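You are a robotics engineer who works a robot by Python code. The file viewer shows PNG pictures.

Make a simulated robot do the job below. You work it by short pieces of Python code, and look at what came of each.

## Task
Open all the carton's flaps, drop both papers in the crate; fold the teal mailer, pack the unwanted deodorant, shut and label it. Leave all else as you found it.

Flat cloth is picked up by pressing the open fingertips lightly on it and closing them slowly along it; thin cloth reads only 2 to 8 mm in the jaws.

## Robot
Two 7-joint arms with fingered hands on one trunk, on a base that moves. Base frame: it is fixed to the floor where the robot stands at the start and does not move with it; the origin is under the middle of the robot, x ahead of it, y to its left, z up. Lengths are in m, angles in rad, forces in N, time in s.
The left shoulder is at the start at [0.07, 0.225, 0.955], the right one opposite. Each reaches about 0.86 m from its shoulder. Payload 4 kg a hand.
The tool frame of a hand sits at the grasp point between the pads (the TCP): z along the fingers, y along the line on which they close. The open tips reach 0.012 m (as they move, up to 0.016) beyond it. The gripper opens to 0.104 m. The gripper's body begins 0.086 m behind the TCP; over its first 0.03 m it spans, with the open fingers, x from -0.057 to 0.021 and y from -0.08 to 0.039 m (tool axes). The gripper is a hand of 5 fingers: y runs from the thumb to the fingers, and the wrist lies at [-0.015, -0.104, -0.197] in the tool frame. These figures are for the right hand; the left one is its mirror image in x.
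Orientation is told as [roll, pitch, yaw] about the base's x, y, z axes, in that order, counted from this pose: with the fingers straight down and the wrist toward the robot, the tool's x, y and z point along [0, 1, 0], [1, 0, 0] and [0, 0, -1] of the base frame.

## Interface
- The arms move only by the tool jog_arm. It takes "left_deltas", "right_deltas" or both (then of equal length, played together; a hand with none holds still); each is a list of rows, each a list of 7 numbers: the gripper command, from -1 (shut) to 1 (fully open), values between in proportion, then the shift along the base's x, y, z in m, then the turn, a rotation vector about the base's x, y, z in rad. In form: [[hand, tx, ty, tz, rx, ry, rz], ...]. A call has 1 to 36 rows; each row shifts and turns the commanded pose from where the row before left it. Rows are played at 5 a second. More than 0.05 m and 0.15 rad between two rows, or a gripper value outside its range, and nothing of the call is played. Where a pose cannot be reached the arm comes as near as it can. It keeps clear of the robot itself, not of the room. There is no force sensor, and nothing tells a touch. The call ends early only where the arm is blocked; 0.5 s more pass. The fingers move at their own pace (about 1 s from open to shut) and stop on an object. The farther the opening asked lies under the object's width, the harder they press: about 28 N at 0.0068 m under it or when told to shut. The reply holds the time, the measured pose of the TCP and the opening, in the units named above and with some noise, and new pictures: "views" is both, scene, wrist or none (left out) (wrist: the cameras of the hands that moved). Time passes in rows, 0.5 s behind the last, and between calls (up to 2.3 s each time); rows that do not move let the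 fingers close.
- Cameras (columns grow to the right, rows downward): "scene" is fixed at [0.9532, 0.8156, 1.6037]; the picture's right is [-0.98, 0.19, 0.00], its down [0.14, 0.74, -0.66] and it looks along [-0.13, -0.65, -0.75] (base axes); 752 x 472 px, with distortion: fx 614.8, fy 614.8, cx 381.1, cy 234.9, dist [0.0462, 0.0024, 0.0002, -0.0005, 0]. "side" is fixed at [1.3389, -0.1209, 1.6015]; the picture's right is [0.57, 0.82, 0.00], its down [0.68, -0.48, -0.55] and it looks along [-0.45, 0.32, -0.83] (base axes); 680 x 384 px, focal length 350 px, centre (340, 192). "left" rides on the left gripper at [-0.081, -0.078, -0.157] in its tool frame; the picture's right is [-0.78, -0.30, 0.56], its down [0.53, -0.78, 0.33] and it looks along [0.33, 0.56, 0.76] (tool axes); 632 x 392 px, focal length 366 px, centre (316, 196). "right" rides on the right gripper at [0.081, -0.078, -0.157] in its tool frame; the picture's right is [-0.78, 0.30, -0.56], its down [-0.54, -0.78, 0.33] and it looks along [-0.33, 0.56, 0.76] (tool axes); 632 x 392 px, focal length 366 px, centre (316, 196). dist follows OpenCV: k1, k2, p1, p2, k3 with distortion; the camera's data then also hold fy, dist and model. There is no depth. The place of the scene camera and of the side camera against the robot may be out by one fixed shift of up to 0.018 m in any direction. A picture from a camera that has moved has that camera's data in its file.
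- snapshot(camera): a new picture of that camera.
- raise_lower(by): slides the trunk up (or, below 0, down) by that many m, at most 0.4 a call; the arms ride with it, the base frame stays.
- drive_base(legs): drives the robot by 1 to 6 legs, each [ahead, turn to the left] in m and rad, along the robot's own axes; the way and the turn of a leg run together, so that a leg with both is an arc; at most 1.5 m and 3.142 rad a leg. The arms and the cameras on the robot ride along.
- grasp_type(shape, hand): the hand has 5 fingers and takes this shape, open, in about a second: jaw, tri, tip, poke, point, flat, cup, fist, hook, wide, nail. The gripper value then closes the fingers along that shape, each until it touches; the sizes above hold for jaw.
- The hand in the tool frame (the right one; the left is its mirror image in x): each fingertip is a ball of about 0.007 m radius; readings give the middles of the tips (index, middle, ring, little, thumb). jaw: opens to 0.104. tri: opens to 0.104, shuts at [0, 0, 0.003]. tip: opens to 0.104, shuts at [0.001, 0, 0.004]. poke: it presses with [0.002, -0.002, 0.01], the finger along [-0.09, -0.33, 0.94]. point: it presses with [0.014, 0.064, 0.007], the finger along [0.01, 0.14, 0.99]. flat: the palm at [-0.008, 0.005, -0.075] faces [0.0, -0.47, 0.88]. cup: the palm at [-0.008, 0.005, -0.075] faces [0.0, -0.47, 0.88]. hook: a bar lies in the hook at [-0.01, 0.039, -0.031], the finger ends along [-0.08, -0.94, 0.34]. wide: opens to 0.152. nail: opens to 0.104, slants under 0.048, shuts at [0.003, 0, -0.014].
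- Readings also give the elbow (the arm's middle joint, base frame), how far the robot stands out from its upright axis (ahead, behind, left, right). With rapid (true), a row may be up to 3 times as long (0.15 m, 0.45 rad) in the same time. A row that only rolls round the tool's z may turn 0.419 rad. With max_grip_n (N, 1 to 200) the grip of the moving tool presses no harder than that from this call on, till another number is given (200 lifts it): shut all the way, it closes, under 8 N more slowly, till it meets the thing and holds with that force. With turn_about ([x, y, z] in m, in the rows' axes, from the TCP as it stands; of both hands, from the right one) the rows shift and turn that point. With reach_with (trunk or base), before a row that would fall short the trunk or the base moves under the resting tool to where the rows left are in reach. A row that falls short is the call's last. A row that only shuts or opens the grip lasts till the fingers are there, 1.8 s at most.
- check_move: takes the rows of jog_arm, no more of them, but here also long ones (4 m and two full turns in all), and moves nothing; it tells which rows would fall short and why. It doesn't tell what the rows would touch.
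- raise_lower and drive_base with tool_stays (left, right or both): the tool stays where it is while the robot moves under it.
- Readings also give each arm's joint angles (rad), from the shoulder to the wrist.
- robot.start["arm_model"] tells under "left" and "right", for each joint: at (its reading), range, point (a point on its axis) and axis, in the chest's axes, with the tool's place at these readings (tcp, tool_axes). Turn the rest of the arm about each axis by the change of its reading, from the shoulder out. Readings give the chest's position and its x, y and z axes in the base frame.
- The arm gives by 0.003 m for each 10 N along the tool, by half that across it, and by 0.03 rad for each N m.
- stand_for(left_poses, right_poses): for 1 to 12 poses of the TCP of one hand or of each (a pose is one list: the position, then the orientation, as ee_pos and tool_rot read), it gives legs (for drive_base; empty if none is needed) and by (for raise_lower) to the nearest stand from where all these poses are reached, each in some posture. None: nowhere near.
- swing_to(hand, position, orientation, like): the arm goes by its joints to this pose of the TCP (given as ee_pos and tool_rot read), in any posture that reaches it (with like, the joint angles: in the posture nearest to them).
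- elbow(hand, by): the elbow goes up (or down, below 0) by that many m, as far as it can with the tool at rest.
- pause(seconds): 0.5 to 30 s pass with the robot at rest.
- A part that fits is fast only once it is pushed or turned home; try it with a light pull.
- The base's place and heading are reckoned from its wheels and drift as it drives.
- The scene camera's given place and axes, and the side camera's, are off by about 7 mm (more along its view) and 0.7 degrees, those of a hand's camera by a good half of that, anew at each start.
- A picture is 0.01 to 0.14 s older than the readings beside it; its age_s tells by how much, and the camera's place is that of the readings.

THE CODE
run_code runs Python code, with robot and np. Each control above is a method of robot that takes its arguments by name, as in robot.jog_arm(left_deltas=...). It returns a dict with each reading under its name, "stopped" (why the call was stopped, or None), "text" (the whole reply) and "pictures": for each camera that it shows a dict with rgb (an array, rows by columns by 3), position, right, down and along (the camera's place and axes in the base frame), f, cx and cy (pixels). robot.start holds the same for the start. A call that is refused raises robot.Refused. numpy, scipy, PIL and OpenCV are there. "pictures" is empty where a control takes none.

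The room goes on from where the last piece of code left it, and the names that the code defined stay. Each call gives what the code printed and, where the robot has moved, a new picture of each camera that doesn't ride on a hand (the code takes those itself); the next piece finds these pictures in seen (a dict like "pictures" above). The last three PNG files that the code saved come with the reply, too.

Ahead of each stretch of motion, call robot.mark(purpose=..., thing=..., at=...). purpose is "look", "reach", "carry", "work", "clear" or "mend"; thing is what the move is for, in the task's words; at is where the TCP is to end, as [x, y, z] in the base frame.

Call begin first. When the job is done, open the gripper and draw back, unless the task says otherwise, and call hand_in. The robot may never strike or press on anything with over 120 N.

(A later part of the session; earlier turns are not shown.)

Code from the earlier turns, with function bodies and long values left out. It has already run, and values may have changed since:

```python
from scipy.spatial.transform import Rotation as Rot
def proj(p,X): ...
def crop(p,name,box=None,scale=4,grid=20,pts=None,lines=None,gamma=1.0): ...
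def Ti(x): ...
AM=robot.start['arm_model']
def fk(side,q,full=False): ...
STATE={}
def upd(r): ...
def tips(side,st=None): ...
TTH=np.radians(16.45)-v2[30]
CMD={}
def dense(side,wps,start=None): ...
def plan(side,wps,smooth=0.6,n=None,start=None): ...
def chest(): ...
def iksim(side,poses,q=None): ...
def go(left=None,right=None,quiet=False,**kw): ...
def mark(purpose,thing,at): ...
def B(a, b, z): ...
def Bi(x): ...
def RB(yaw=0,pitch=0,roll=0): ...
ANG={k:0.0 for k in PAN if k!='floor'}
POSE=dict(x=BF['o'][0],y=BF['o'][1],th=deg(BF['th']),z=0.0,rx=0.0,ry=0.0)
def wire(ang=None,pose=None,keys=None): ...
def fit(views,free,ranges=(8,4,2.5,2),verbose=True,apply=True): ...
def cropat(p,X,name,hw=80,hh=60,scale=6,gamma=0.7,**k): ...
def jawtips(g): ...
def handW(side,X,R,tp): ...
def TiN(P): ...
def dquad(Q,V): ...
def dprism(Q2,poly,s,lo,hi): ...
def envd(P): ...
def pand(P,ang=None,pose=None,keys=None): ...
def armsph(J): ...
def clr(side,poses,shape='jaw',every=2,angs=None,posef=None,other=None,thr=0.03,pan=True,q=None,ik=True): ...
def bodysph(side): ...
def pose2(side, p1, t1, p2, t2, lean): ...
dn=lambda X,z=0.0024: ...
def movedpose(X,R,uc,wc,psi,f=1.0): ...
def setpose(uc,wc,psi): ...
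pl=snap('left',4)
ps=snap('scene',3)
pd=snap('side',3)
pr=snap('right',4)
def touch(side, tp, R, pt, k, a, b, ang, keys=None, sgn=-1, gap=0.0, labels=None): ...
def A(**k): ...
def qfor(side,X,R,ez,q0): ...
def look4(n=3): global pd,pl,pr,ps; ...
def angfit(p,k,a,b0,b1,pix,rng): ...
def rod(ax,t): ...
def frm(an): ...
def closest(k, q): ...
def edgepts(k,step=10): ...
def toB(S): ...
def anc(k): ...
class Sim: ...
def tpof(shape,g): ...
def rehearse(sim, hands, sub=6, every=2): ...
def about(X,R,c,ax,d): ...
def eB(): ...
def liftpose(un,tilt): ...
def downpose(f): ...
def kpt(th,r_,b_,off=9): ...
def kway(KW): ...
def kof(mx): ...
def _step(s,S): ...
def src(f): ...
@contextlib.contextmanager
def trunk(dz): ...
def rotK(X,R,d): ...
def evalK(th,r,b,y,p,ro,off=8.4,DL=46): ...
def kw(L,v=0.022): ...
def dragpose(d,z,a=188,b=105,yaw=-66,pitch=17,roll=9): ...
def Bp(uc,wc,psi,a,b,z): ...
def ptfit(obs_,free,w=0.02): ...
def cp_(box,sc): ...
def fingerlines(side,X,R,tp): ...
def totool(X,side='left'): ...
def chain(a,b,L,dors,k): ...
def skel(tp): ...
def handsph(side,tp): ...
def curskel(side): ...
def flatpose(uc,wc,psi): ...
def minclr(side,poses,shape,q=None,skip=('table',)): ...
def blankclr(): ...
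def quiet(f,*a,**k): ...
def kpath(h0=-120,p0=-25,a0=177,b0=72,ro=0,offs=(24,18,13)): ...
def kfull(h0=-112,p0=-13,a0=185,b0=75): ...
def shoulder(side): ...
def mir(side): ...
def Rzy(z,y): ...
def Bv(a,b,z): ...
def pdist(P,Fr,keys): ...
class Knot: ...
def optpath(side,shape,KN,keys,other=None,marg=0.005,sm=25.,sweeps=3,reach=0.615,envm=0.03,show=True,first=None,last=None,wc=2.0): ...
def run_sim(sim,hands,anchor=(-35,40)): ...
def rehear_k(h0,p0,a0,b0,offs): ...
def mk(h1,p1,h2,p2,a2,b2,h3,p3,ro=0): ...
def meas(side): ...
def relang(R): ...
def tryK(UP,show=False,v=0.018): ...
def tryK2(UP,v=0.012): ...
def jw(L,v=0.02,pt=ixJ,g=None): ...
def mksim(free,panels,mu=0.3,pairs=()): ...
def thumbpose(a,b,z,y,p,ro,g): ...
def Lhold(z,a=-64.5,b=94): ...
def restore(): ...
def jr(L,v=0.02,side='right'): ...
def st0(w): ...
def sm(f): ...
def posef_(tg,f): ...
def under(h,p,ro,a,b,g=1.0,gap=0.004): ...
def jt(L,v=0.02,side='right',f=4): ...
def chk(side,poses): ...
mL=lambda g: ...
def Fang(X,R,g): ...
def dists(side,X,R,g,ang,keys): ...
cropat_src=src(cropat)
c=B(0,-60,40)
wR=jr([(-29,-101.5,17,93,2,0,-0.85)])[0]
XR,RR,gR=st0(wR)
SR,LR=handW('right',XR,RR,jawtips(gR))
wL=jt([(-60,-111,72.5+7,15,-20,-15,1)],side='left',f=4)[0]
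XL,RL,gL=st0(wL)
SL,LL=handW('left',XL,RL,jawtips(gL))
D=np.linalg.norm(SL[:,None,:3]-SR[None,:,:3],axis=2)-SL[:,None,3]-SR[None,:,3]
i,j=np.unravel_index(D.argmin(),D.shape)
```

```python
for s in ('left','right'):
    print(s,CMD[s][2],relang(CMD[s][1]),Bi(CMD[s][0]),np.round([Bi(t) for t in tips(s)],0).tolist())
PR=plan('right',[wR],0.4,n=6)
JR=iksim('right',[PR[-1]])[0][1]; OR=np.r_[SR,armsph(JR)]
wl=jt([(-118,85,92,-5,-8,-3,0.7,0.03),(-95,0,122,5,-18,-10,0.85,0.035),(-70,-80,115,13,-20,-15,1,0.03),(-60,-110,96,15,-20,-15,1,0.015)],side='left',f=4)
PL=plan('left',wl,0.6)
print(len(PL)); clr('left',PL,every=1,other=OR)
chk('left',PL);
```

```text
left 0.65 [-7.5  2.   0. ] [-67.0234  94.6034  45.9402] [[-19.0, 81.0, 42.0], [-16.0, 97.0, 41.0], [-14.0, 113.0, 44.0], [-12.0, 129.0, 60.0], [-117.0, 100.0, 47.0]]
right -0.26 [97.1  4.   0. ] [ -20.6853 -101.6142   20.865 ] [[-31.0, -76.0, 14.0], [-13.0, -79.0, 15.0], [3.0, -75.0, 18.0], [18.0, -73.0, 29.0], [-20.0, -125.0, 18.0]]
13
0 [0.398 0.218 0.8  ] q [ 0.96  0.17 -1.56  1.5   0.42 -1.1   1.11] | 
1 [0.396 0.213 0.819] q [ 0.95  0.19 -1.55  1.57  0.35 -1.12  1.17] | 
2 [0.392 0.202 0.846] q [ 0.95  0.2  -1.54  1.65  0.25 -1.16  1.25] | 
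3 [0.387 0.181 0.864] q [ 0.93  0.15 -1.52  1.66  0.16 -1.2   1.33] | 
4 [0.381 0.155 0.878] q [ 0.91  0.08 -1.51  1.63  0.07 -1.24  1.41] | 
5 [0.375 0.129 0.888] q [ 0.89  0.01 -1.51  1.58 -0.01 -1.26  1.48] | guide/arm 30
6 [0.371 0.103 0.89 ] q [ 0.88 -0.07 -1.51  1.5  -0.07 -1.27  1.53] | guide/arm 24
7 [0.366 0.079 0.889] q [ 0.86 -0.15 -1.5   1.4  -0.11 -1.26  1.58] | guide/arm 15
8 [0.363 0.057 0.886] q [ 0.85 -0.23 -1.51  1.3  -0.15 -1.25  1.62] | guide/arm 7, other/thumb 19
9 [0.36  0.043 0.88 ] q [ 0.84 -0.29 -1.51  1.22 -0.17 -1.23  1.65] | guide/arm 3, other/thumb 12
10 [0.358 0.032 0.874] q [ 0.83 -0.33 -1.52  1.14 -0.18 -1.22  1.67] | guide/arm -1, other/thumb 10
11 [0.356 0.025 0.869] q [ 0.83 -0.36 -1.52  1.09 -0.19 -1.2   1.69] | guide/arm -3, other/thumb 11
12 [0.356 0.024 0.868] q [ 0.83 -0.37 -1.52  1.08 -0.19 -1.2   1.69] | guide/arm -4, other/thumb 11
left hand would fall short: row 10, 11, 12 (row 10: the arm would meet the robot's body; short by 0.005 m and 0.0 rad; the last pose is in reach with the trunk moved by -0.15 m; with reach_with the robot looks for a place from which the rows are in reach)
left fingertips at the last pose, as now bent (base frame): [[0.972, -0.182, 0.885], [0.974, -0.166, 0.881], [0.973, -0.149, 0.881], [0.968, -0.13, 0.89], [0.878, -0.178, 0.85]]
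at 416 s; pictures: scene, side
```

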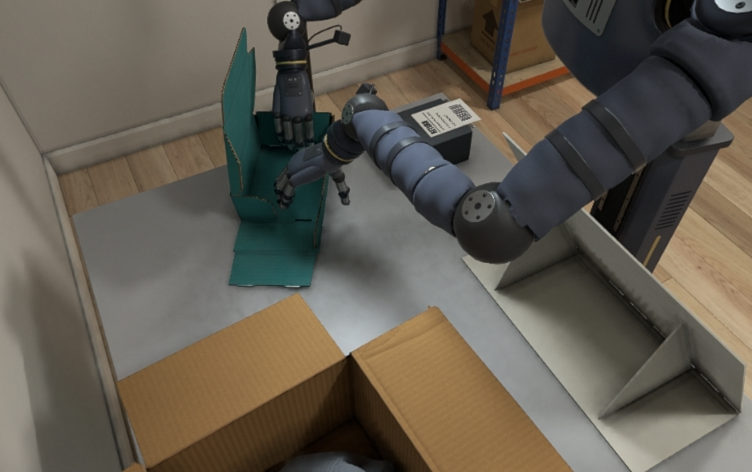

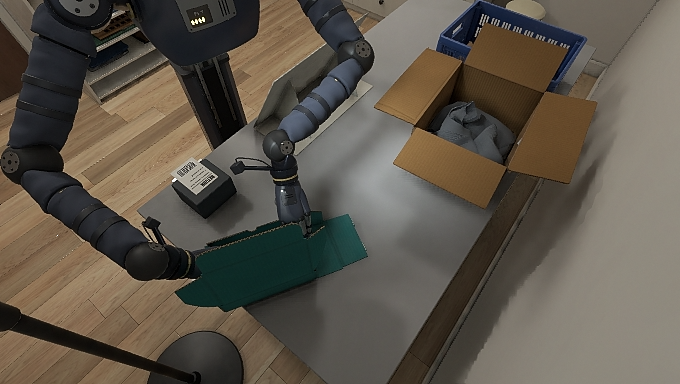

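```python
def armJ(side,q):
    c,A_=chest(); tcp,Rt,pts,axs=fk(side,q,True); return c+pts@A_.T
def nullmove(side,q,dz,step=0.02):
    q=np.array(q,float); c,A_=chest(); tcp0,Rt0,pts,axs=fk(side,q,True); z0=(A_@pts[3])[2]; lim=np.array(AM[side]['range'])
    for it in range(200):
        tcp,Rt,pts,axs=fk(side,q,True); z=(A_@pts[3])[2]
        if abs(z-z0-dz)<0.002: break
        J=np.r_[np.cross(axs,tcp-pts).T,0.3*axs.T]; n=np.linalg.svd(J)[2][-1]
        dzq=(A_@(np.cross(axs[:3],pts[3]-pts[:3]).T@n[:3]))[2]
        s=np.sign(dzq)*np.sign(z0+dz-z); e=np.r_[tcp0-tcp,0.3*Rot.from_matrix(Rt0@Rt.T).as_rotvec()]
        qn=q+s*step*n+np.linalg.pinv(J)@e
        if ((qn<lim[:,0])|(qn>lim[:,1])).any(): break
        q=qn
    return q
qL=np.array(STATE['left_joint angles']); print(qL,np.round(AM['left']['range'],2).tolist())
print([np.round(Ti(p),3).tolist() for p in armJ('left',qL)], Ti(STATE['left_elbow']))
for dz in (0.03,0.06,0.1):
    q2=nullmove('left',qL,dz); print(dz,q2.round(2),Ti(armJ('left',q2)[3]).round(3))
    clr('left',PL,every=12,other=OR,q=q2,thr=0.08)
```

```text
[ 0.958  0.161 -1.564  1.477  0.442 -1.098  1.091] [[-1.15, 2.97], [-0.4, 2.57], [-2.57, 2.57], [0.03, 2.51], [-2.86, 2.86], [-2.01, 2.01], [-3.0, 3.0]]
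[[0.033, 0.553, 1.241], [0.049, 0.621, 1.241], [0.13, 0.619, 1.185], [0.319, 0.594, 1.052], [0.334, 0.497, 1.027], [0.332, 0.288, 0.998], [0.356, 0.269, 0.953]] [0.3176 0.5925 1.0524]
0.03 [ 1.07  0.15 -1.71  1.48  0.51 -1.04  1.21] [0.336 0.587 1.082]
0 [0.398 0.218 0.8  ] q [ 1.07  0.16 -1.71  1.5   0.48 -1.05  1.23] | guide/arm 72
12 [0.356 0.024 0.868] q [ 0.92 -0.37 -1.64  1.08 -0.08 -1.21  1.78] | guide/arm 18, other/thumb 11
0.06 [ 1.18  0.13 -1.86  1.48  0.57 -0.98  1.33] [0.35  0.577 1.112]
0 [0.398 0.218 0.8  ] q [ 1.18  0.14 -1.86  1.5   0.54 -0.99  1.36] | 
12 [0.356 0.024 0.868] q [ 1.01 -0.38 -1.75  1.08  0.02 -1.21  1.88] | guide/arm 39, other/thumb 11
0.1 [ 1.33  0.07 -2.05  1.48  0.64 -0.89  1.5 ] [0.361 0.556 1.153]
0 [0.398 0.218 0.8  ] q [ 1.33  0.08 -2.05  1.5   0.61 -0.9   1.53] | 
12 [0.356 0.024 0.868] q [ 1.1  -0.4  -1.87  1.08  0.14 -1.21  1.98] | guide/arm 60, other/thumb 11
at 416 s; pictures: none, as the robot has not moved
```

```python
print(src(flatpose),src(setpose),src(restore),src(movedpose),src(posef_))
def lpath():
    return jt([(-118,85,92,-5,-8,-3,0.7,0.03),(-95,0,122,5,-18,-10,0.85,0.035),(-70,-80,115,13,-20,-15,1,0.03),(-60,-110,96,15,-20,-15,1,0.015),(-60,-110,68,15,-20,-15,1,0.015)],side='left',f=4)
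for (uc,wc,psi) in ((0.409,0.15,-30),(0.42,0.17,-30),(0.44,0.16,-35),(0.43,0.19,-25)):
    setpose(flatpose(uc,wc,psi))
    w=lpath(); P=plan('left',w[1:],0.6); print('---',uc,wc,psi)
    clr('left',P[-1:],thr=0.06,pan=False)
    chk('left',P)
    clr('right',[tuple(st0(jr([(-29,-101.5,17,93,2,0,-0.85)])[0]))],thr=0.06,pan=False)
    restore()
```

```text
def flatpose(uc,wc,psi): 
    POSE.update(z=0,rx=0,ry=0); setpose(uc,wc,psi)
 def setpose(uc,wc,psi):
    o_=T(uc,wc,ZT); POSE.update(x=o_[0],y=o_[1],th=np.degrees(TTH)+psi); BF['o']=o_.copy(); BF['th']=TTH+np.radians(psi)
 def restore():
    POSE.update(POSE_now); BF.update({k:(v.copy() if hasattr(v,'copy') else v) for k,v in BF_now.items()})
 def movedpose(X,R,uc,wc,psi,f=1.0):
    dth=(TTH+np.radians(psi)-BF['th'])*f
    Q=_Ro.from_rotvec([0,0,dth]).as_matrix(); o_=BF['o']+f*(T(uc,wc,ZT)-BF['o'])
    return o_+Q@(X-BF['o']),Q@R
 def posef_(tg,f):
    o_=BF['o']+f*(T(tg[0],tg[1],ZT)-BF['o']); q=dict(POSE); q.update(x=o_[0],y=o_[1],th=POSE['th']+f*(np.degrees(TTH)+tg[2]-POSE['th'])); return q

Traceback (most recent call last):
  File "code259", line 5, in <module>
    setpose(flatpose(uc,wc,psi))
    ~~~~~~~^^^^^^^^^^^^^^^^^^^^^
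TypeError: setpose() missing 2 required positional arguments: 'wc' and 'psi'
at 416 s; pictures: none, as the robot has not moved
```

```python
restore()
for (uc,wc,psi) in ((0.409,0.15,-30),(0.42,0.17,-30),(0.44,0.16,-35),(0.43,0.19,-25)):
    flatpose(uc,wc,psi)
    w=lpath(); P=plan('left',w[1:],0.6); print('---',uc,wc,psi)
    clr('left',P[-1:],thr=0.06,pan=False)
    chk('left',P)
    clr('right',[tuple(st0(jr([(-29,-101.5,17,93,2,0,-0.85)])[0]))],thr=0.06,pan=False)
    restore()
```

```text
--- 0.409 0.15 -30
0 [0.356 0.071 0.84 ] q [ 0.77 -0.22 -1.55  1.25 -0.25 -1.22  1.71] | guide/arm -15
every row is in reach
left fingertips at the last pose, as now bent (base frame): [[0.959, -0.137, 0.857], [0.96, -0.12, 0.853], [0.96, -0.104, 0.852], [0.955, -0.085, 0.862], [0.864, -0.133, 0.822]]
0 [0.334 0.064 0.771] q [ 0.46  0.87 -0.79  1.51  1.5  -1.02 -1.09] | 
--- 0.42 0.17 -30
0 [0.367 0.091 0.84 ] q [ 0.76 -0.15 -1.53  1.32 -0.25 -1.22  1.69] | guide/arm -12
every row is in reach
left fingertips at the last pose, as now bent (base frame): [[0.963, -0.115, 0.857], [0.965, -0.098, 0.853], [0.965, -0.082, 0.852], [0.96, -0.062, 0.862], [0.869, -0.111, 0.822]]
0 [0.345 0.084 0.771] q [ 0.49  0.82 -0.82  1.52  1.45 -1.02 -1.04] | 
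--- 0.44 0.16 -35
0 [0.38  0.086 0.84 ] q [ 0.78 -0.12 -1.5   1.3  -0.21 -1.1   1.62] | guide/arm -5
every row is in reach
left fingertips at the last pose, as now bent (base frame): [[0.977, -0.12, 0.857], [0.98, -0.103, 0.853], [0.981, -0.087, 0.853], [0.978, -0.067, 0.862], [0.883, -0.108, 0.822]]
0 [0.357 0.081 0.771] q [ 0.5   0.81 -0.81  1.5   1.42 -0.99 -0.96] | 
--- 0.43 0.19 -25
0 [0.384 0.106 0.84 ] q [ 0.76 -0.14 -1.51  1.32 -0.26 -1.28  1.73] | guide/arm -11
every row is in reach
left fingertips at the last pose, as now bent (base frame): [[0.975, -0.091, 0.857], [0.976, -0.074, 0.853], [0.974, -0.058, 0.853], [0.968, -0.039, 0.862], [0.882, -0.095, 0.822]]
0 [0.362 0.098 0.771] q [ 0.56  0.75 -0.84  1.44  1.46 -1.08 -1.12] |
at 416 s; pictures: scene, side
```

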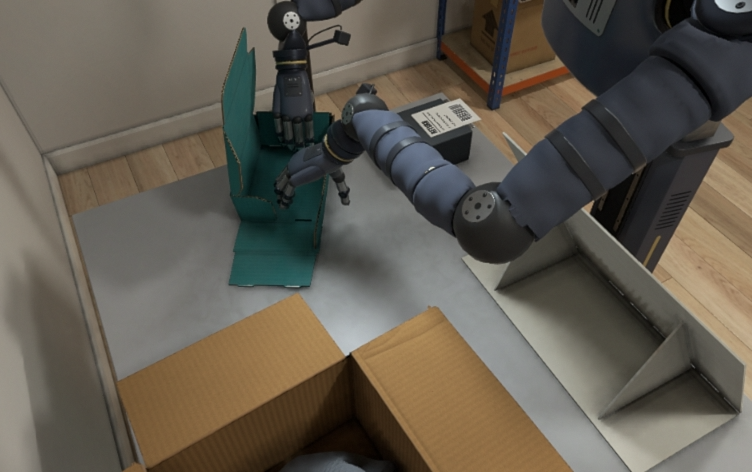

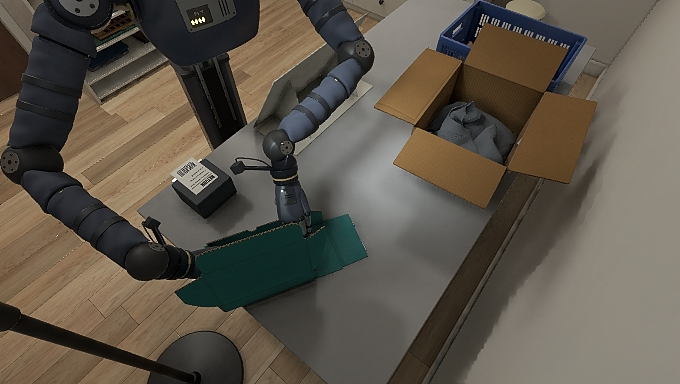

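```python
mirL=lambda L:[(a,-b,z,-y,p,-ro,g,*x) for a,b,z,y,p,ro,g,*x in L]
FRs=[(-124,-165,92,15,-3,0,.5),(-142,-160,47,15,-6,0,.6),(-122,-157,29,15,-7,0,.6),(-75,-158,27,15,-7,0,.6),(-45,-148,29,16,-5,0,.6),(-27,-122,34,18,-2,0,.7),(-29,-94,34,20,0,0,.7),(-46,-73,29,20,2,0,.4),(-64,-65,24,20,4,0,-.25)]
LIFT=[(-26,-275,30,50,-28,0,.1),(-24,-244,25,50,-28,0,.1),(-24,-227,53,50,-28,0,.1),(-24,-195,95,50,-28,0,.1),(-25,-160,115,50,-26,0,.1),(-26,-115,124,52,-24,0,.1),(-28,-86,114,53,-21,0,.1),(-28,-65,76,55,-15,0,.1)]
ROLL=[(-20,-208,108,40,-31,0,.5),(-19,-168,108,42,-30,0,.6),(-18,-130,117,48,-26,0,.6),(-18,-95,113,60,-23,0,.45),(-18,-68,92,72,-20,0,.2),(-18,-62,70,80,-15,0,.05),(-18,-66,50,85,-9,0,-.1),(-18,-81,31,88,-4,0,-.43),(-18,-96,23,90,0,0,-.73)]
def armclr(side,poses,q,keys=('guide','carton','cflapR','cflapN','disp','lamp')):
    out=iksim(side,poses,q); best={}
    for (X,R,g),(qq,J,e) in zip(poses,out):
        S,L=handW(side,X,R,jawtips(g)); S=np.r_[S,armsph(J)]; D=envd(S[:,:3])
        for k in keys: best[k]=min(best.get(k,9),(D[k]-S[:,3]).min())
    Q=np.array([o[0] for o in out])
    return {k:int(v*1000) for k,v in best.items() if v<0.08},round(max(o[2] for o in out),4),Q[-1],(Q.min(0).round(2),Q.max(0).round(2))
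for dz in (0.08,0.12):
  q2=nullmove('left',qL,dz)
  flatpose(0.42,0.17,-30); w=lpath(); P=plan('left',w[1:],0.6); r=armclr('left',P,q2); print('dz',dz,'press',r[0],r[1],r[2].round(2)); q3=r[2]; s0=P[-1]
  for bp in ((0.37,0.13,0),(0.40,0.13,0),(0.37,0.10,-10),(0.40,0.10,10),(0.37,0.16,5)):
    flatpose(*bp); q=q3; s=s0; print(' box',bp)
    for nm,w in (('FL',jr(mirL(FRs),side='left')),('lift',jt(mirL(LIFT),side='left')),('roll',jr(mirL(ROLL),side='left'))):
        P=plan('left',w,0.3,start=s); r=armclr('left',P,q); print('   ',nm,r[0],r[1],r[2].round(2)); q=r[2]; s=P[-1]
    X,R,g=st0(jr([(-29,-101.5,17,93,2,0,-0.85)])[0]); o=iksim('right',[(X,R,g)])[0]; print('    right',o[0].round(2),round(o[2],4))
restore()
```

```text
dz 0.08 press {'guide': 53} 0.0002 [ 1.04 -0.18 -1.86  1.32  0.02 -1.26  2.  ]
 box (0.37, 0.13, 0)
    FL {'guide': -54, 'cflapN': 79, 'disp': 34} 0.0001 [ 1.04 -0.03 -1.89  1.6   0.43 -1.42  1.78]
    lift {'guide': -6, 'cflapN': 78, 'disp': 54} 0.0 [ 1.35  0.07 -2.1   1.64  0.16 -0.81  1.69]
    roll {'guide': -37} 0.0 [ 1.56 -0.02 -2.51  1.46 -0.09 -0.04  1.85]
    right [ 0.69  0.75 -0.88  1.13  1.63 -1.4  -1.75] 0.0
 box (0.4, 0.13, 0)
    FL {'guide': -51, 'disp': 49} 0.0001 [ 1.07 -0.01 -1.88  1.55  0.46 -1.35  1.74]
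    lift {'guide': 22, 'cflapN': 59} 0.0 [ 1.36  0.09 -2.1   1.56  0.19 -0.72  1.66]
    roll {'guide': -7} 0.0 [ 1.54 -0.   -2.5   1.36 -0.1   0.05  1.83]
    right [ 0.78  0.66 -0.9   0.97  1.62 -1.43 -1.8 ] 0.0
 box (0.37, 0.1, -10)
    FL {'guide': -49, 'disp': 55} 0.0001 [ 1.11 -0.04 -1.94  1.55  0.49 -1.24  1.65]
    lift {'guide': 43, 'cflapN': 38, 'disp': 72} 0.0001 [ 1.4   0.01 -2.15  1.5   0.18 -0.56  1.63]
    roll {'guide': 6} 0.0 [ 1.5  -0.06 -2.45  1.23 -0.22  0.22  1.83]
    right [ 0.59  0.84 -0.8   1.21  1.66 -1.32 -1.64] 0.0
 box (0.4, 0.1, 10)
    FL {'guide': -41, 'disp': 5} 0.0001 [ 0.97 -0.18 -1.78  1.34  0.43 -1.47  1.78]
    lift {'guide': -12, 'disp': 69} 0.0 [ 1.27 -0.03 -2.    1.47  0.24 -0.92  1.65]
    roll {'guide': -51} 0.0 [ 1.56 -0.12 -2.52  1.39  0.25 -0.14  1.73]
    right [ 0.95  0.52 -0.99  0.57  1.62 -1.56 -2.14] 0.0
 box (0.37, 0.16, 5)
    FL {'guide': -55, 'disp': 30} 0.0001 [ 1.07 -0.01 -1.95  1.67  0.46 -1.47  1.93]
    lift {'guide': -32, 'disp': 51} 0.0 [ 1.4   0.09 -2.18  1.74  0.13 -0.92  1.85]
    roll {'guide': -59} 0.0 [ 1.59  0.03 -2.55  1.6  -0.2  -0.18  2.01]
    right [ 0.73  0.69 -0.92  1.13  1.61 -1.43 -1.76] 0.0
dz 0.12 press {'guide': 72} 0.0001 [ 1.17 -0.23 -2.01  1.32  0.14 -1.25  2.15]
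 box (0.37, 0.13, 0)
    FL {'guide': -45, 'disp': 34} 0.0001 [ 1.18 -0.09 -2.04  1.6   0.55 -1.34  1.93]
    lift {'guide': -6, 'cflapN': 77, 'disp': 54} 0.0 [ 1.48 -0.02 -2.27  1.64  0.14 -0.78  1.92]
    roll {'guide': -37} 0.0 [ 1.57 -0.03 -2.53  1.46 -0.37 -0.05  2.15]
    right [ 0.69  0.75 -0.88  1.13  1.63 -1.4  -1.75] 0.0
 box (0.4, 0.13, 0)
    FL {'guide': -42, 'disp': 49} 0.0001 [ 1.21 -0.07 -2.04  1.55  0.58 -1.27  1.88]
    lift {'guide': 22, 'cflapN': 59} 0.0 [ 1.48  0.   -2.26  1.56  0.15 -0.69  1.89]
    roll {'guide': -7} 0.0 [ 1.53  0.01 -2.48  1.36 -0.4   0.06  2.11]
    right [ 0.78  0.66 -0.9   0.97  1.62 -1.43 -1.8 ] 0.0
 box (0.37, 0.1, -10)
    FL {'guide': -40, 'disp': 55} 0.0001 [ 1.26 -0.11 -2.1   1.55  0.59 -1.16  1.81]
    lift {'guide': 43, 'cflapN': 40, 'disp': 72} 0.0001 [ 1.49 -0.06 -2.28  1.5   0.11 -0.54  1.87]
    roll {'guide': 6} 0.0001 [ 1.46 -0.02 -2.37  1.23 -0.53  0.24  2.06]
    right [ 0.59  0.84 -0.8   1.21  1.66 -1.32 -1.64] 0.0
 box (0.4, 0.1, 10)
    FL {'guide': -18, 'disp': 5} 0.0001 [ 1.1  -0.22 -1.93  1.34  0.58 -1.4   1.91]
    lift {'guide': -12, 'disp': 69} 0.0 [ 1.41 -0.1  -2.17  1.47  0.29 -0.88  1.85]
    roll {'guide': -50} 0.0001 [ 1.57 -0.13 -2.54  1.39  0.16 -0.13  1.83]
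    right [ 0.95  0.52 -0.99  0.57  1.62 -1.56 -2.14] 0.0
 box (0.37, 0.16, 5)
    FL {'guide': -48, 'disp': 30} 0.0001 [ 1.16 -0.05 -2.03  1.67  0.53 -1.43  2.01]
    lift {'guide': -32, 'disp': 51} 0.0 [ 1.45  0.05 -2.24  1.74  0.13 -0.91  1.92]
    roll {'guide': -59} 0.0 [ 1.59  0.03 -2.55  1.6  -0.18 -0.18  1.99]
    right [ 0.73  0.69 -0.92  1.13  1.61 -1.43 -1.76] 0.0
at 416 s; pictures: none, as the robot has not moved
```

```python
def armclr(side,poses,q,keys=('guide','carton','cflapR','cflapN','disp','lamp'),lim=0.05):
    out=iksim(side,poses,q); best={}
    for i,((X,R,g),(qq,J,e)) in enumerate(zip(poses,out)):
        S,L=handW(side,X,R,jawtips(g)); A_=armsph(J); S=np.r_[S,A_]; L=np.r_[L,['arm']*len(A_)]; D=envd(S[:,:3])
        for k in keys:
            d=D[k]-S[:,3]; j=d.argmin()
            if d[j]<best.get(k,(9,))[0]: best[k]=(d[j],str(L[j]),i)
    return ' '.join('%s/%s@%d:%d'%(k,v[1],v[2],v[0]*1000) for k,v in best.items() if v[0]<lim),round(max(o[2] for o in out),4),out[-1][0],min(v[0] for v in best.values())
q2=nullmove('left',qL,0.1)
import itertools,time
t0=time.time()
for bp in itertools.product((0.40,0.44),(0.07,0.12),(-25,-15,-5)):
    flatpose(*bp); q=q2; txt=[]
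    for nm,w in (('FL',jr(mirL(FRs),side='left')),('lift',jt(mirL(LIFT),side='left')),('roll',jr(mirL(ROLL),side='left'))):
        P=[tuple(st0(x)) for x in w]; r=armclr('left',P,q); txt.append('%s[%s%s]'%(nm,r[0],' IK%.3f'%r[1] if r[1]>0.001 else '')); q=r[2]
    X,R,g=st0(jr([(-29,-101.5,17,93,2,0,-0.85)])[0]); o=iksim('right',[(X,R,g)])[0]
    print(bp,*txt,'R elbow',o[0][3].round(2),round(o[2],3))
restore(); print(time.time()-t0)
```

```text
(0.4, 0.07, -25) FL[guide/wrist@1:2] lift[cflapR/wrist@0:14 cflapN/arm@0:20] roll[cflapN/arm@0:30] R elbow 1.26 0.0
(0.4, 0.07, -15) FL[guide/arm@1:-17] lift[guide/arm@1:49 cflapN/arm@0:12] roll[] R elbow 1.07 0.0
(0.4, 0.07, -5) FL[guide/arm@1:-16 disp/thumbP@2:40] lift[] roll[guide/wrist@0:23] R elbow 0.84 0.0
(0.4, 0.12, -25) FL[guide/wrist@1:-5] lift[carton/arm@0:38 cflapR/wrist@0:7 cflapN/arm@0:-4] roll[guide/arm@0:44 cflapN/arm@0:13] R elbow 1.4 0.0
(0.4, 0.12, -15) FL[guide/arm@1:-42] lift[guide/arm@0:36 cflapN/arm@0:-8] roll[guide/cam@1:45] R elbow 1.23 0.0
(0.4, 0.12, -5) FL[guide/arm@1:-44] lift[cflapN/arm@0:34] roll[guide/cam@0:0] R elbow 1.04 0.0
(0.44, 0.07, -25) FL[guide/wrist@1:38] lift[cflapR/wrist@0:-17 cflapN/arm@0:28] roll[cflapN/arm@0:30 IK0.016] R elbow 1.08 0.0
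(0.44, 0.07, -15) FL[guide/arm@1:9] lift[guide/arm@1:47 cflapR/wrist@0:39 cflapN/arm@0:11] roll[guide/arm@0:49 cflapN/arm@0:42] R elbow 0.85 0.0
(0.44, 0.07, -5) FL[guide/arm@1:0] lift[cflapN/arm@0:31] roll[] R elbow 0.51 0.0
(0.44, 0.12, -25) FL[guide/wrist@1:34] lift[carton/arm@0:17 cflapR/wrist@0:-32 cflapN/arm@0:1] roll[cflapR/palm@0:22 cflapN/arm@0:13] R elbow 1.24 0.0
(0.44, 0.12, -15) FL[guide/wrist@1:-17] lift[guide/arm@0:43 cflapR/palm@0:18 cflapN/arm@0:-10] roll[guide/arm@0:44 cflapN/arm@0:26] R elbow 1.04 0.0
(0.44, 0.12, -5) FL[guide/arm@1:-25] lift[cflapN/arm@0:9] roll[guide/cam@0:36] R elbow 0.79 0.0
1.3734626770019531
at 416 s; pictures: none, as the robot has not moved
```

```python
flatpose(0.42,0.16,-30); tgt=B(-60,-110,96); restore()
mark('reach','teal mailer: top of the right wall',tgt)
r=upd(robot.elbow(hand='left',by=0.1)); print(r['text'][:300]); print(STATE['left_joint angles'],Ti(STATE['left_elbow']))
print(1000*(np.array(STATE['left_ee_pos'])-CMD['left'][0]))
# plan both
XR0,RR0,_=CMD['right']
flatpose(0.42,0.16,-30); wR2=jr([(-29,-101.5,17,93,2,0,-0.92,0.012)])[0]; XR2,RR2,_=st0(wR2)
wl2=jt([(-85,-20,124,7,-19,-11,0.9,0.03),(-70,-80,115,13,-20,-15,1,0.025),(-61,-110,98,15,-20,-15,1,0.015)],side='left',f=4)
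SR2,_=handW('right',XR2,RR2,jawtips(-0.85)); POSE2=dict(POSE)
restore()
wl1=jt([(-118,92,80,-6,-5,-2,0.7,0.02),(-108,70,112,-3,-12,-5,0.75,0.025)],side='left',f=4)
PL=plan('left',wl1+wl2,0.6)
PR=[(XR0,RR0,g) for g in (-0.5,-0.75,-0.92,-0.92,-0.92)]
PR+=plan('right',[wR2],0.6,start=PR[-1])
print(len(PL),len(PR))
n=len(PL); pf=[POSE if i<5 else posef_((0.42,0.16,-30),min(1,(i-4)/(len(PR)-5))) for i in range(n)]
OO=[handW('right',*PR[min(i,len(PR)-1)][:2],jawtips(-0.85))[0] for i in range(n)]
clr('left',PL,every=1,other=OO,posef=pf); chk('left',PL); chk('right',PR);
```

```text
time_s: 417.5
left_ee_pos: [0.9103, 0.0222, 0.7972]
left_tool_rot: [-0.003, 0.041, -0.362]
left_finger_gap: 0.0861
left_shape: jaw
left_fingertips: [[-0.0058, 0.0489, 0.0033], [0.0107, 0.0496, 0.0042], [0.0271, 0.0496, 0.0009], [0.0434, 0.0487, -0.0149], [0.0003, -0.051, 0.0026]]
left_joint angles: 
[1.337, 0.066, -2.068, 1.477, 0.642, -0.881, 1.517] [0.3587 0.5523 1.1572]
[ 0.0881 -1.9592  1.2598]
13 12
0 [0.399 0.218 0.799] q [ 1.34  0.07 -2.07  1.49  0.62 -0.89  1.54] | KL/ringM 8
1 [0.397 0.215 0.813] q [ 1.35  0.09 -2.05  1.55  0.56 -0.92  1.59] | 
2 [0.396 0.21  0.835] q [ 1.36  0.12 -2.03  1.62  0.48 -0.97  1.66] | 
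3 [0.395 0.199 0.857] q [ 1.37  0.12 -2.    1.67  0.4  -1.02  1.73] | 
4 [0.393 0.187 0.876] q [ 1.35  0.11 -1.97  1.7   0.32 -1.09  1.81] | 
5 [0.389 0.173 0.887] q [ 1.32  0.08 -1.94  1.71  0.24 -1.19  1.91] | 
6 [0.384 0.157 0.892] q [ 1.29  0.04 -1.93  1.68  0.18 -1.25  1.97] | 
7 [0.379 0.137 0.891] q [ 1.25 -0.03 -1.91  1.62  0.16 -1.28  2.01] | 
8 [0.375 0.117 0.888] q [ 1.23 -0.09 -1.9   1.54  0.15 -1.29  2.03] | 
9 [0.371 0.102 0.882] q [ 1.2  -0.14 -1.9   1.47  0.15 -1.3   2.04] | other/thumb 17
10 [0.368 0.09  0.876] q [ 1.18 -0.18 -1.9   1.41  0.14 -1.29  2.05] | other/thumb 11
11 [0.366 0.083 0.871] q [ 1.17 -0.21 -1.91  1.36  0.14 -1.29  2.05] | other/thumb 12
12 [0.366 0.081 0.87 ] q [ 1.16 -0.22 -1.91  1.36  0.14 -1.29  2.05] | other/thumb 12
every row is in reach
left fingertips at the last pose, as now bent (base frame): [[0.965, -0.124, 0.887], [0.967, -0.108, 0.883], [0.967, -0.091, 0.883], [0.962, -0.072, 0.892], [0.871, -0.121, 0.852]]
every row is in reach
right fingertips at the last pose, as now bent (base frame): [[0.897, -0.098, 0.767], [0.913, -0.105, 0.766], [0.93, -0.109, 0.769], [0.944, -0.112, 0.782], [0.893, -0.153, 0.768]]
at 418 s; pictures: scene, side
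```

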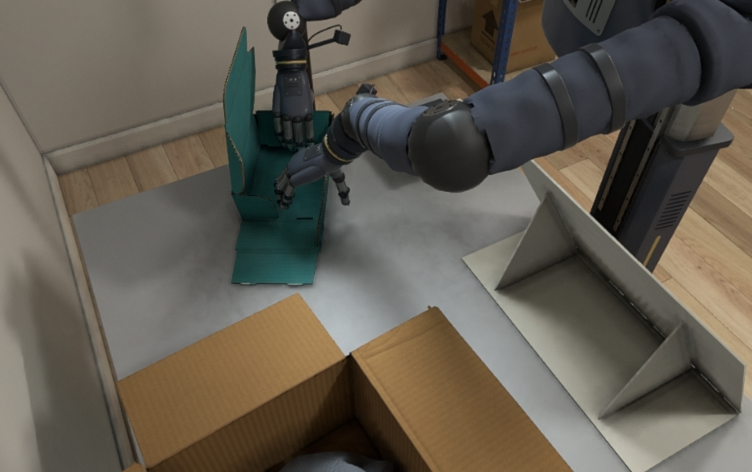

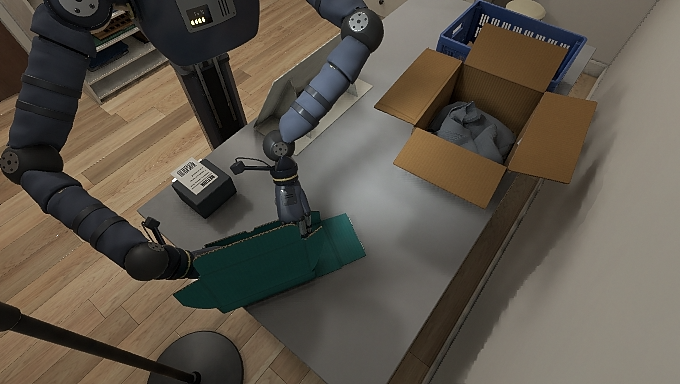

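```python
flatpose(0.42,0.16,-30)
wl2=jt([(-90,-20,124,7,-19,-11,0.9,0.025),(-75,-80,116,13,-20,-15,1,0.02),(-64,-110,98,15,-20,-15,1,0.012)],side='left',f=4)
restore()
PL=plan('left',wl1+wl2,0.6); print(len(PL))
mark('reach','teal mailer: top of the right wall',PL[-1][0])
go(left=PL,right=PR)
flatpose(0.42,0.16,-30)
look4(3)
for s in ('left','right'): print(s,np.round([Bi(t) for t in tips(s)],1).tolist())
K_=['floor','F','K','R1','R2','R3','L1','L3','lid','FL','KL']
crop(pl,'c.png',None,scale=2,grid=0,lines=wire(keys=K_),gamma=0.6)
crop(pr,'b.png',None,scale=2,grid=0,lines=wire(keys=K_),gamma=0.6)
cropat(ps,B(0,0,40),'a.png',110,120,4,lines=wire(keys=K_))
```

```text
14
left at T [0.3624 0.081  0.8712] err mm [-0.5 -2.1  0.9] rot err [ 0.001  0.008 -0.001] gap 0.102 elbow [0.287 0.49  1.056] q [0.965, -0.176, -1.681, 1.363, -0.038, -1.302, 1.82]
right at T [0.3435 0.0761 0.7707] err mm [-1.9 -0.4 -0.6] rot err [-0.002  0.002 -0.   ] gap 0.0114 elbow [ 0.015 -0.071  1.043] q [0.503, 0.834, -0.829, 1.499, 1.478, -1.018, -1.061]
t 420.8 chest z 1.2419
left [[44.7, -89.6, 138.9], [42.9, -73.4, 134.0], [38.7, -56.3, 134.8], [27.1, -39.3, 146.1], [-64.5, -112.2, 99.0]]
right [[-29.5, -96.8, 16.6], [-12.5, -98.3, 17.0], [2.8, -99.8, 21.6], [16.7, -97.0, 32.1], [-25.2, -116.0, 21.1]]
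at 421 s; pictures: scene, side, c.png, b.png, a.png
```

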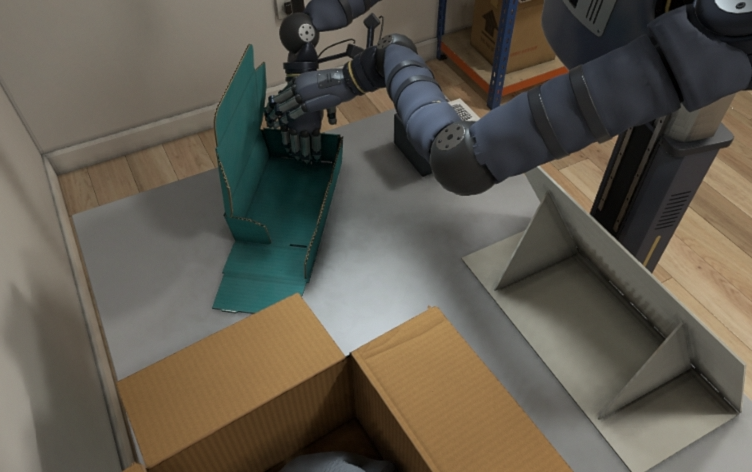

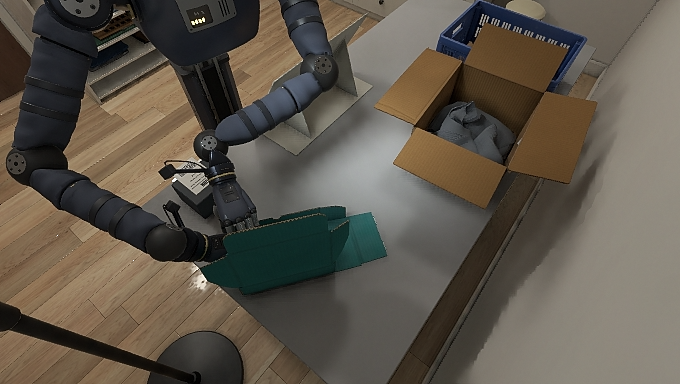

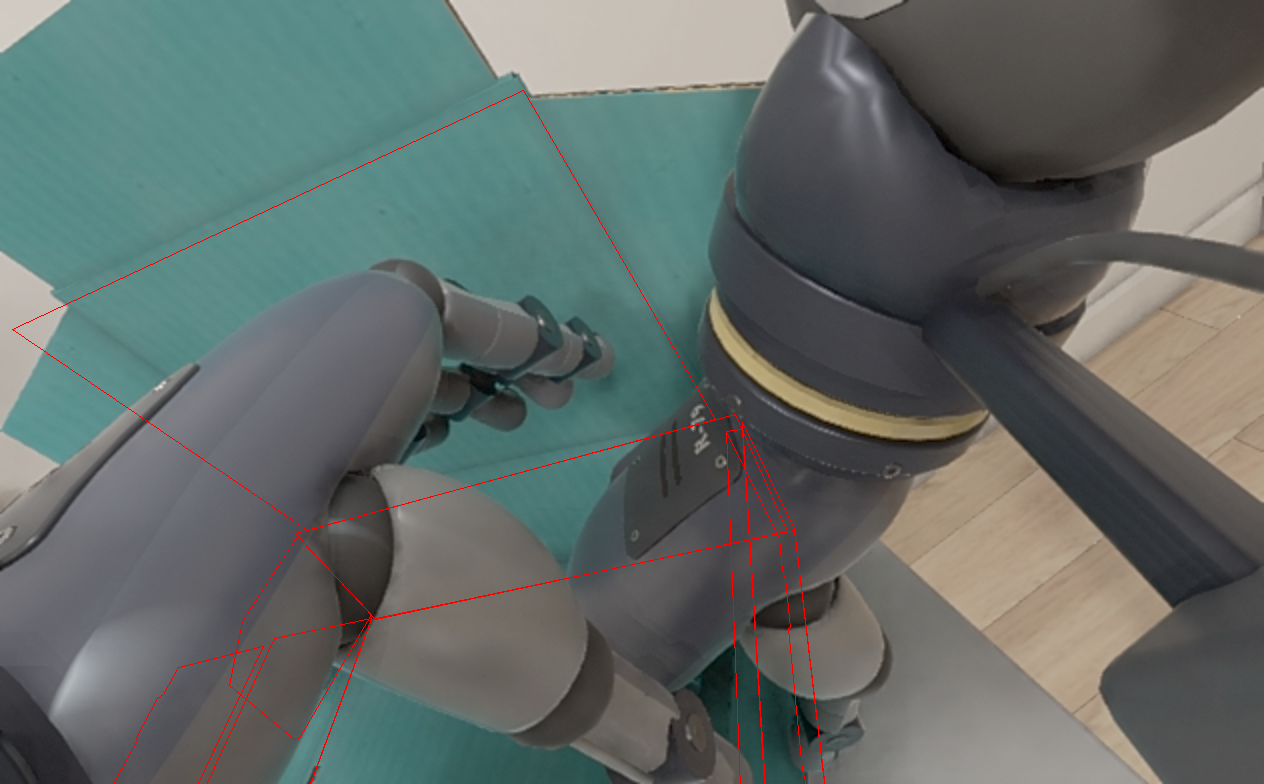

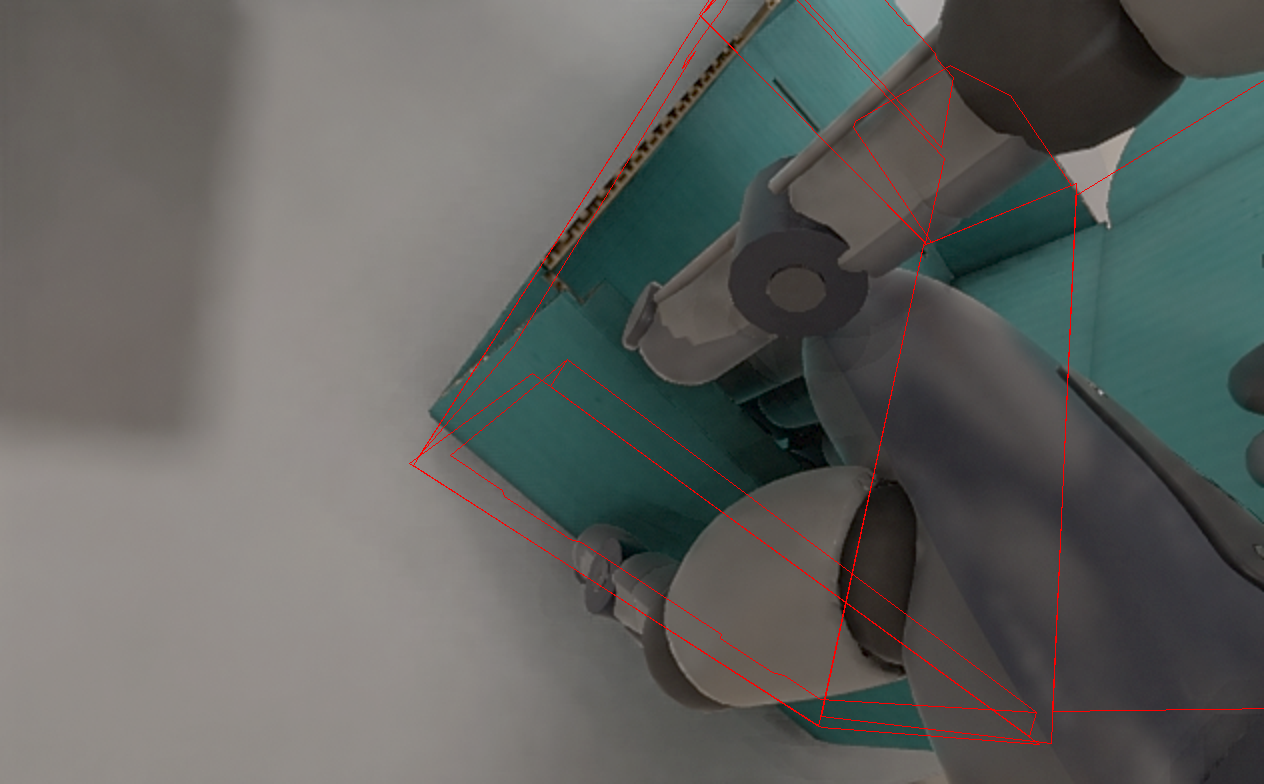

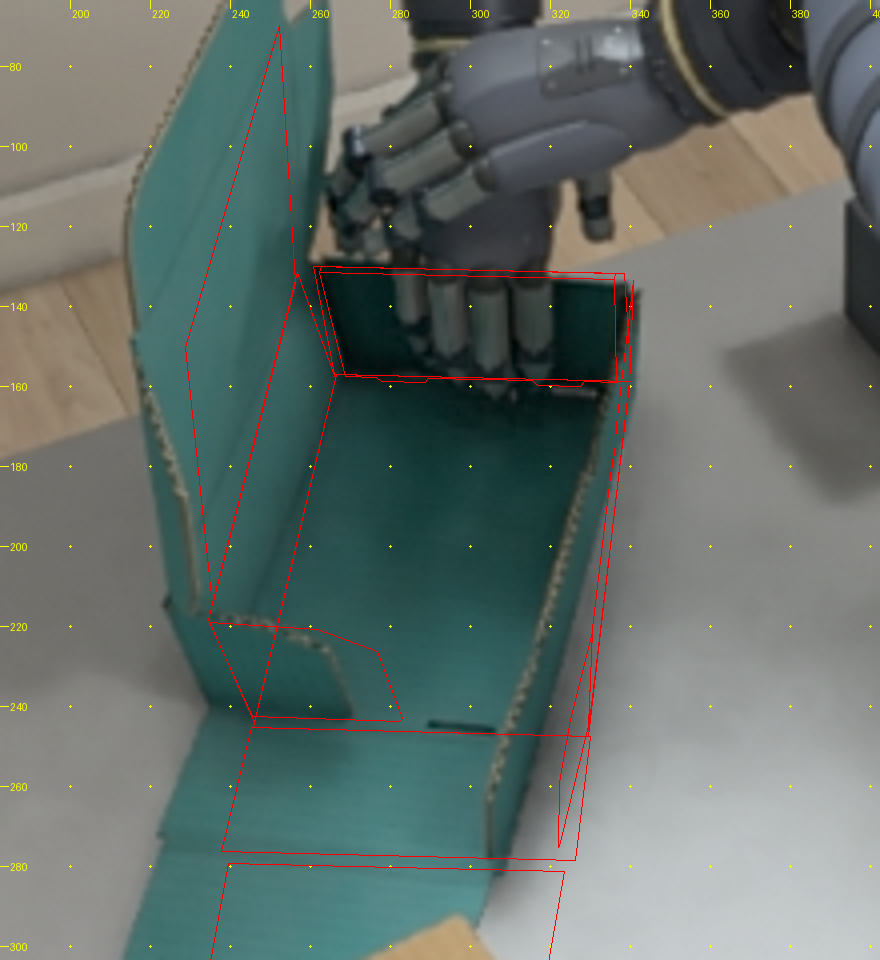

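```python
flatpose(0.428,0.160,-35)
fit([ps,pd],['x','y','th','K','F','lid'],ranges=(8,4,2.5))
fit([ps,pd,pr],['x','y','th','K','F','lid','R1','DL'],ranges=(6,3,2.5,2))
print(POSE['th']-np.degrees(TTH))
for s in ('left','right'): print(s,relang(CMD[s][1]),np.round([Bi(t) for t in tips(s)],1).tolist())
crop(pr,'b.png',(190,90,400,290),scale=5,grid=20,lines=wire(keys=K_),gamma=0.6,pts=tips('left')[4:5])
crop(pr,'c.png',(190,90,400,290),scale=5,grid=20,gamma=0.6)
cropat(ps,B(0,0,40),'a.png',110,120,4,lines=wire(keys=K_))
```

```text
n {'floor': 78, 'F': 77, 'K': 60, 'FL': 20, 'FR': 7, 'KL': 10, 'KR': 11, 'L1': 34, 'R1': 29, 'R2': 11, 'L3': 61, 'lid': 24, 'DL': 23, 'DR': 53, 'tuck': 51} med res 0.31
{'x': 0.9566, 'y': -0.0256, 'th': -19.5, 'K': 82.2, 'F': 84.5, 'lid': 15.6} centre T [0.4289 0.1574 0.    ]
n {'floor': 117, 'F': 129, 'K': 57, 'FL': 23, 'FR': 12, 'KL': 11, 'KR': 7, 'L1': 40, 'R1': 45, 'R2': 13, 'L3': 57, 'R3': 4, 'lid': 24, 'DL': 28, 'DR': 52, 'tuck': 51} med res 0.31
{'x': 0.9575, 'y': -0.0233, 'th': -19.5, 'K': 83.1, 'F': 85.7, 'lid': 14.6, 'R1': 86.9, 'DL': 33.4} centre T [0.4304 0.1594 0.    ]
-36.21180434122182
left [ 21.2 -20.  -15. ] [[45.4, -89.9, 138.9], [41.9, -73.9, 134.0], [35.8, -57.5, 134.8], [22.4, -41.7, 146.1], [-60.8, -124.1, 99.0]]
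right [99.2  2.   0. ] [[-27.7, -105.1, 16.6], [-10.6, -104.7, 17.0], [4.8, -104.5, 21.6], [18.3, -100.3, 32.1], [-21.3, -123.6, 21.1]]
at 421 s; pictures: b.png, c.png, a.png
```

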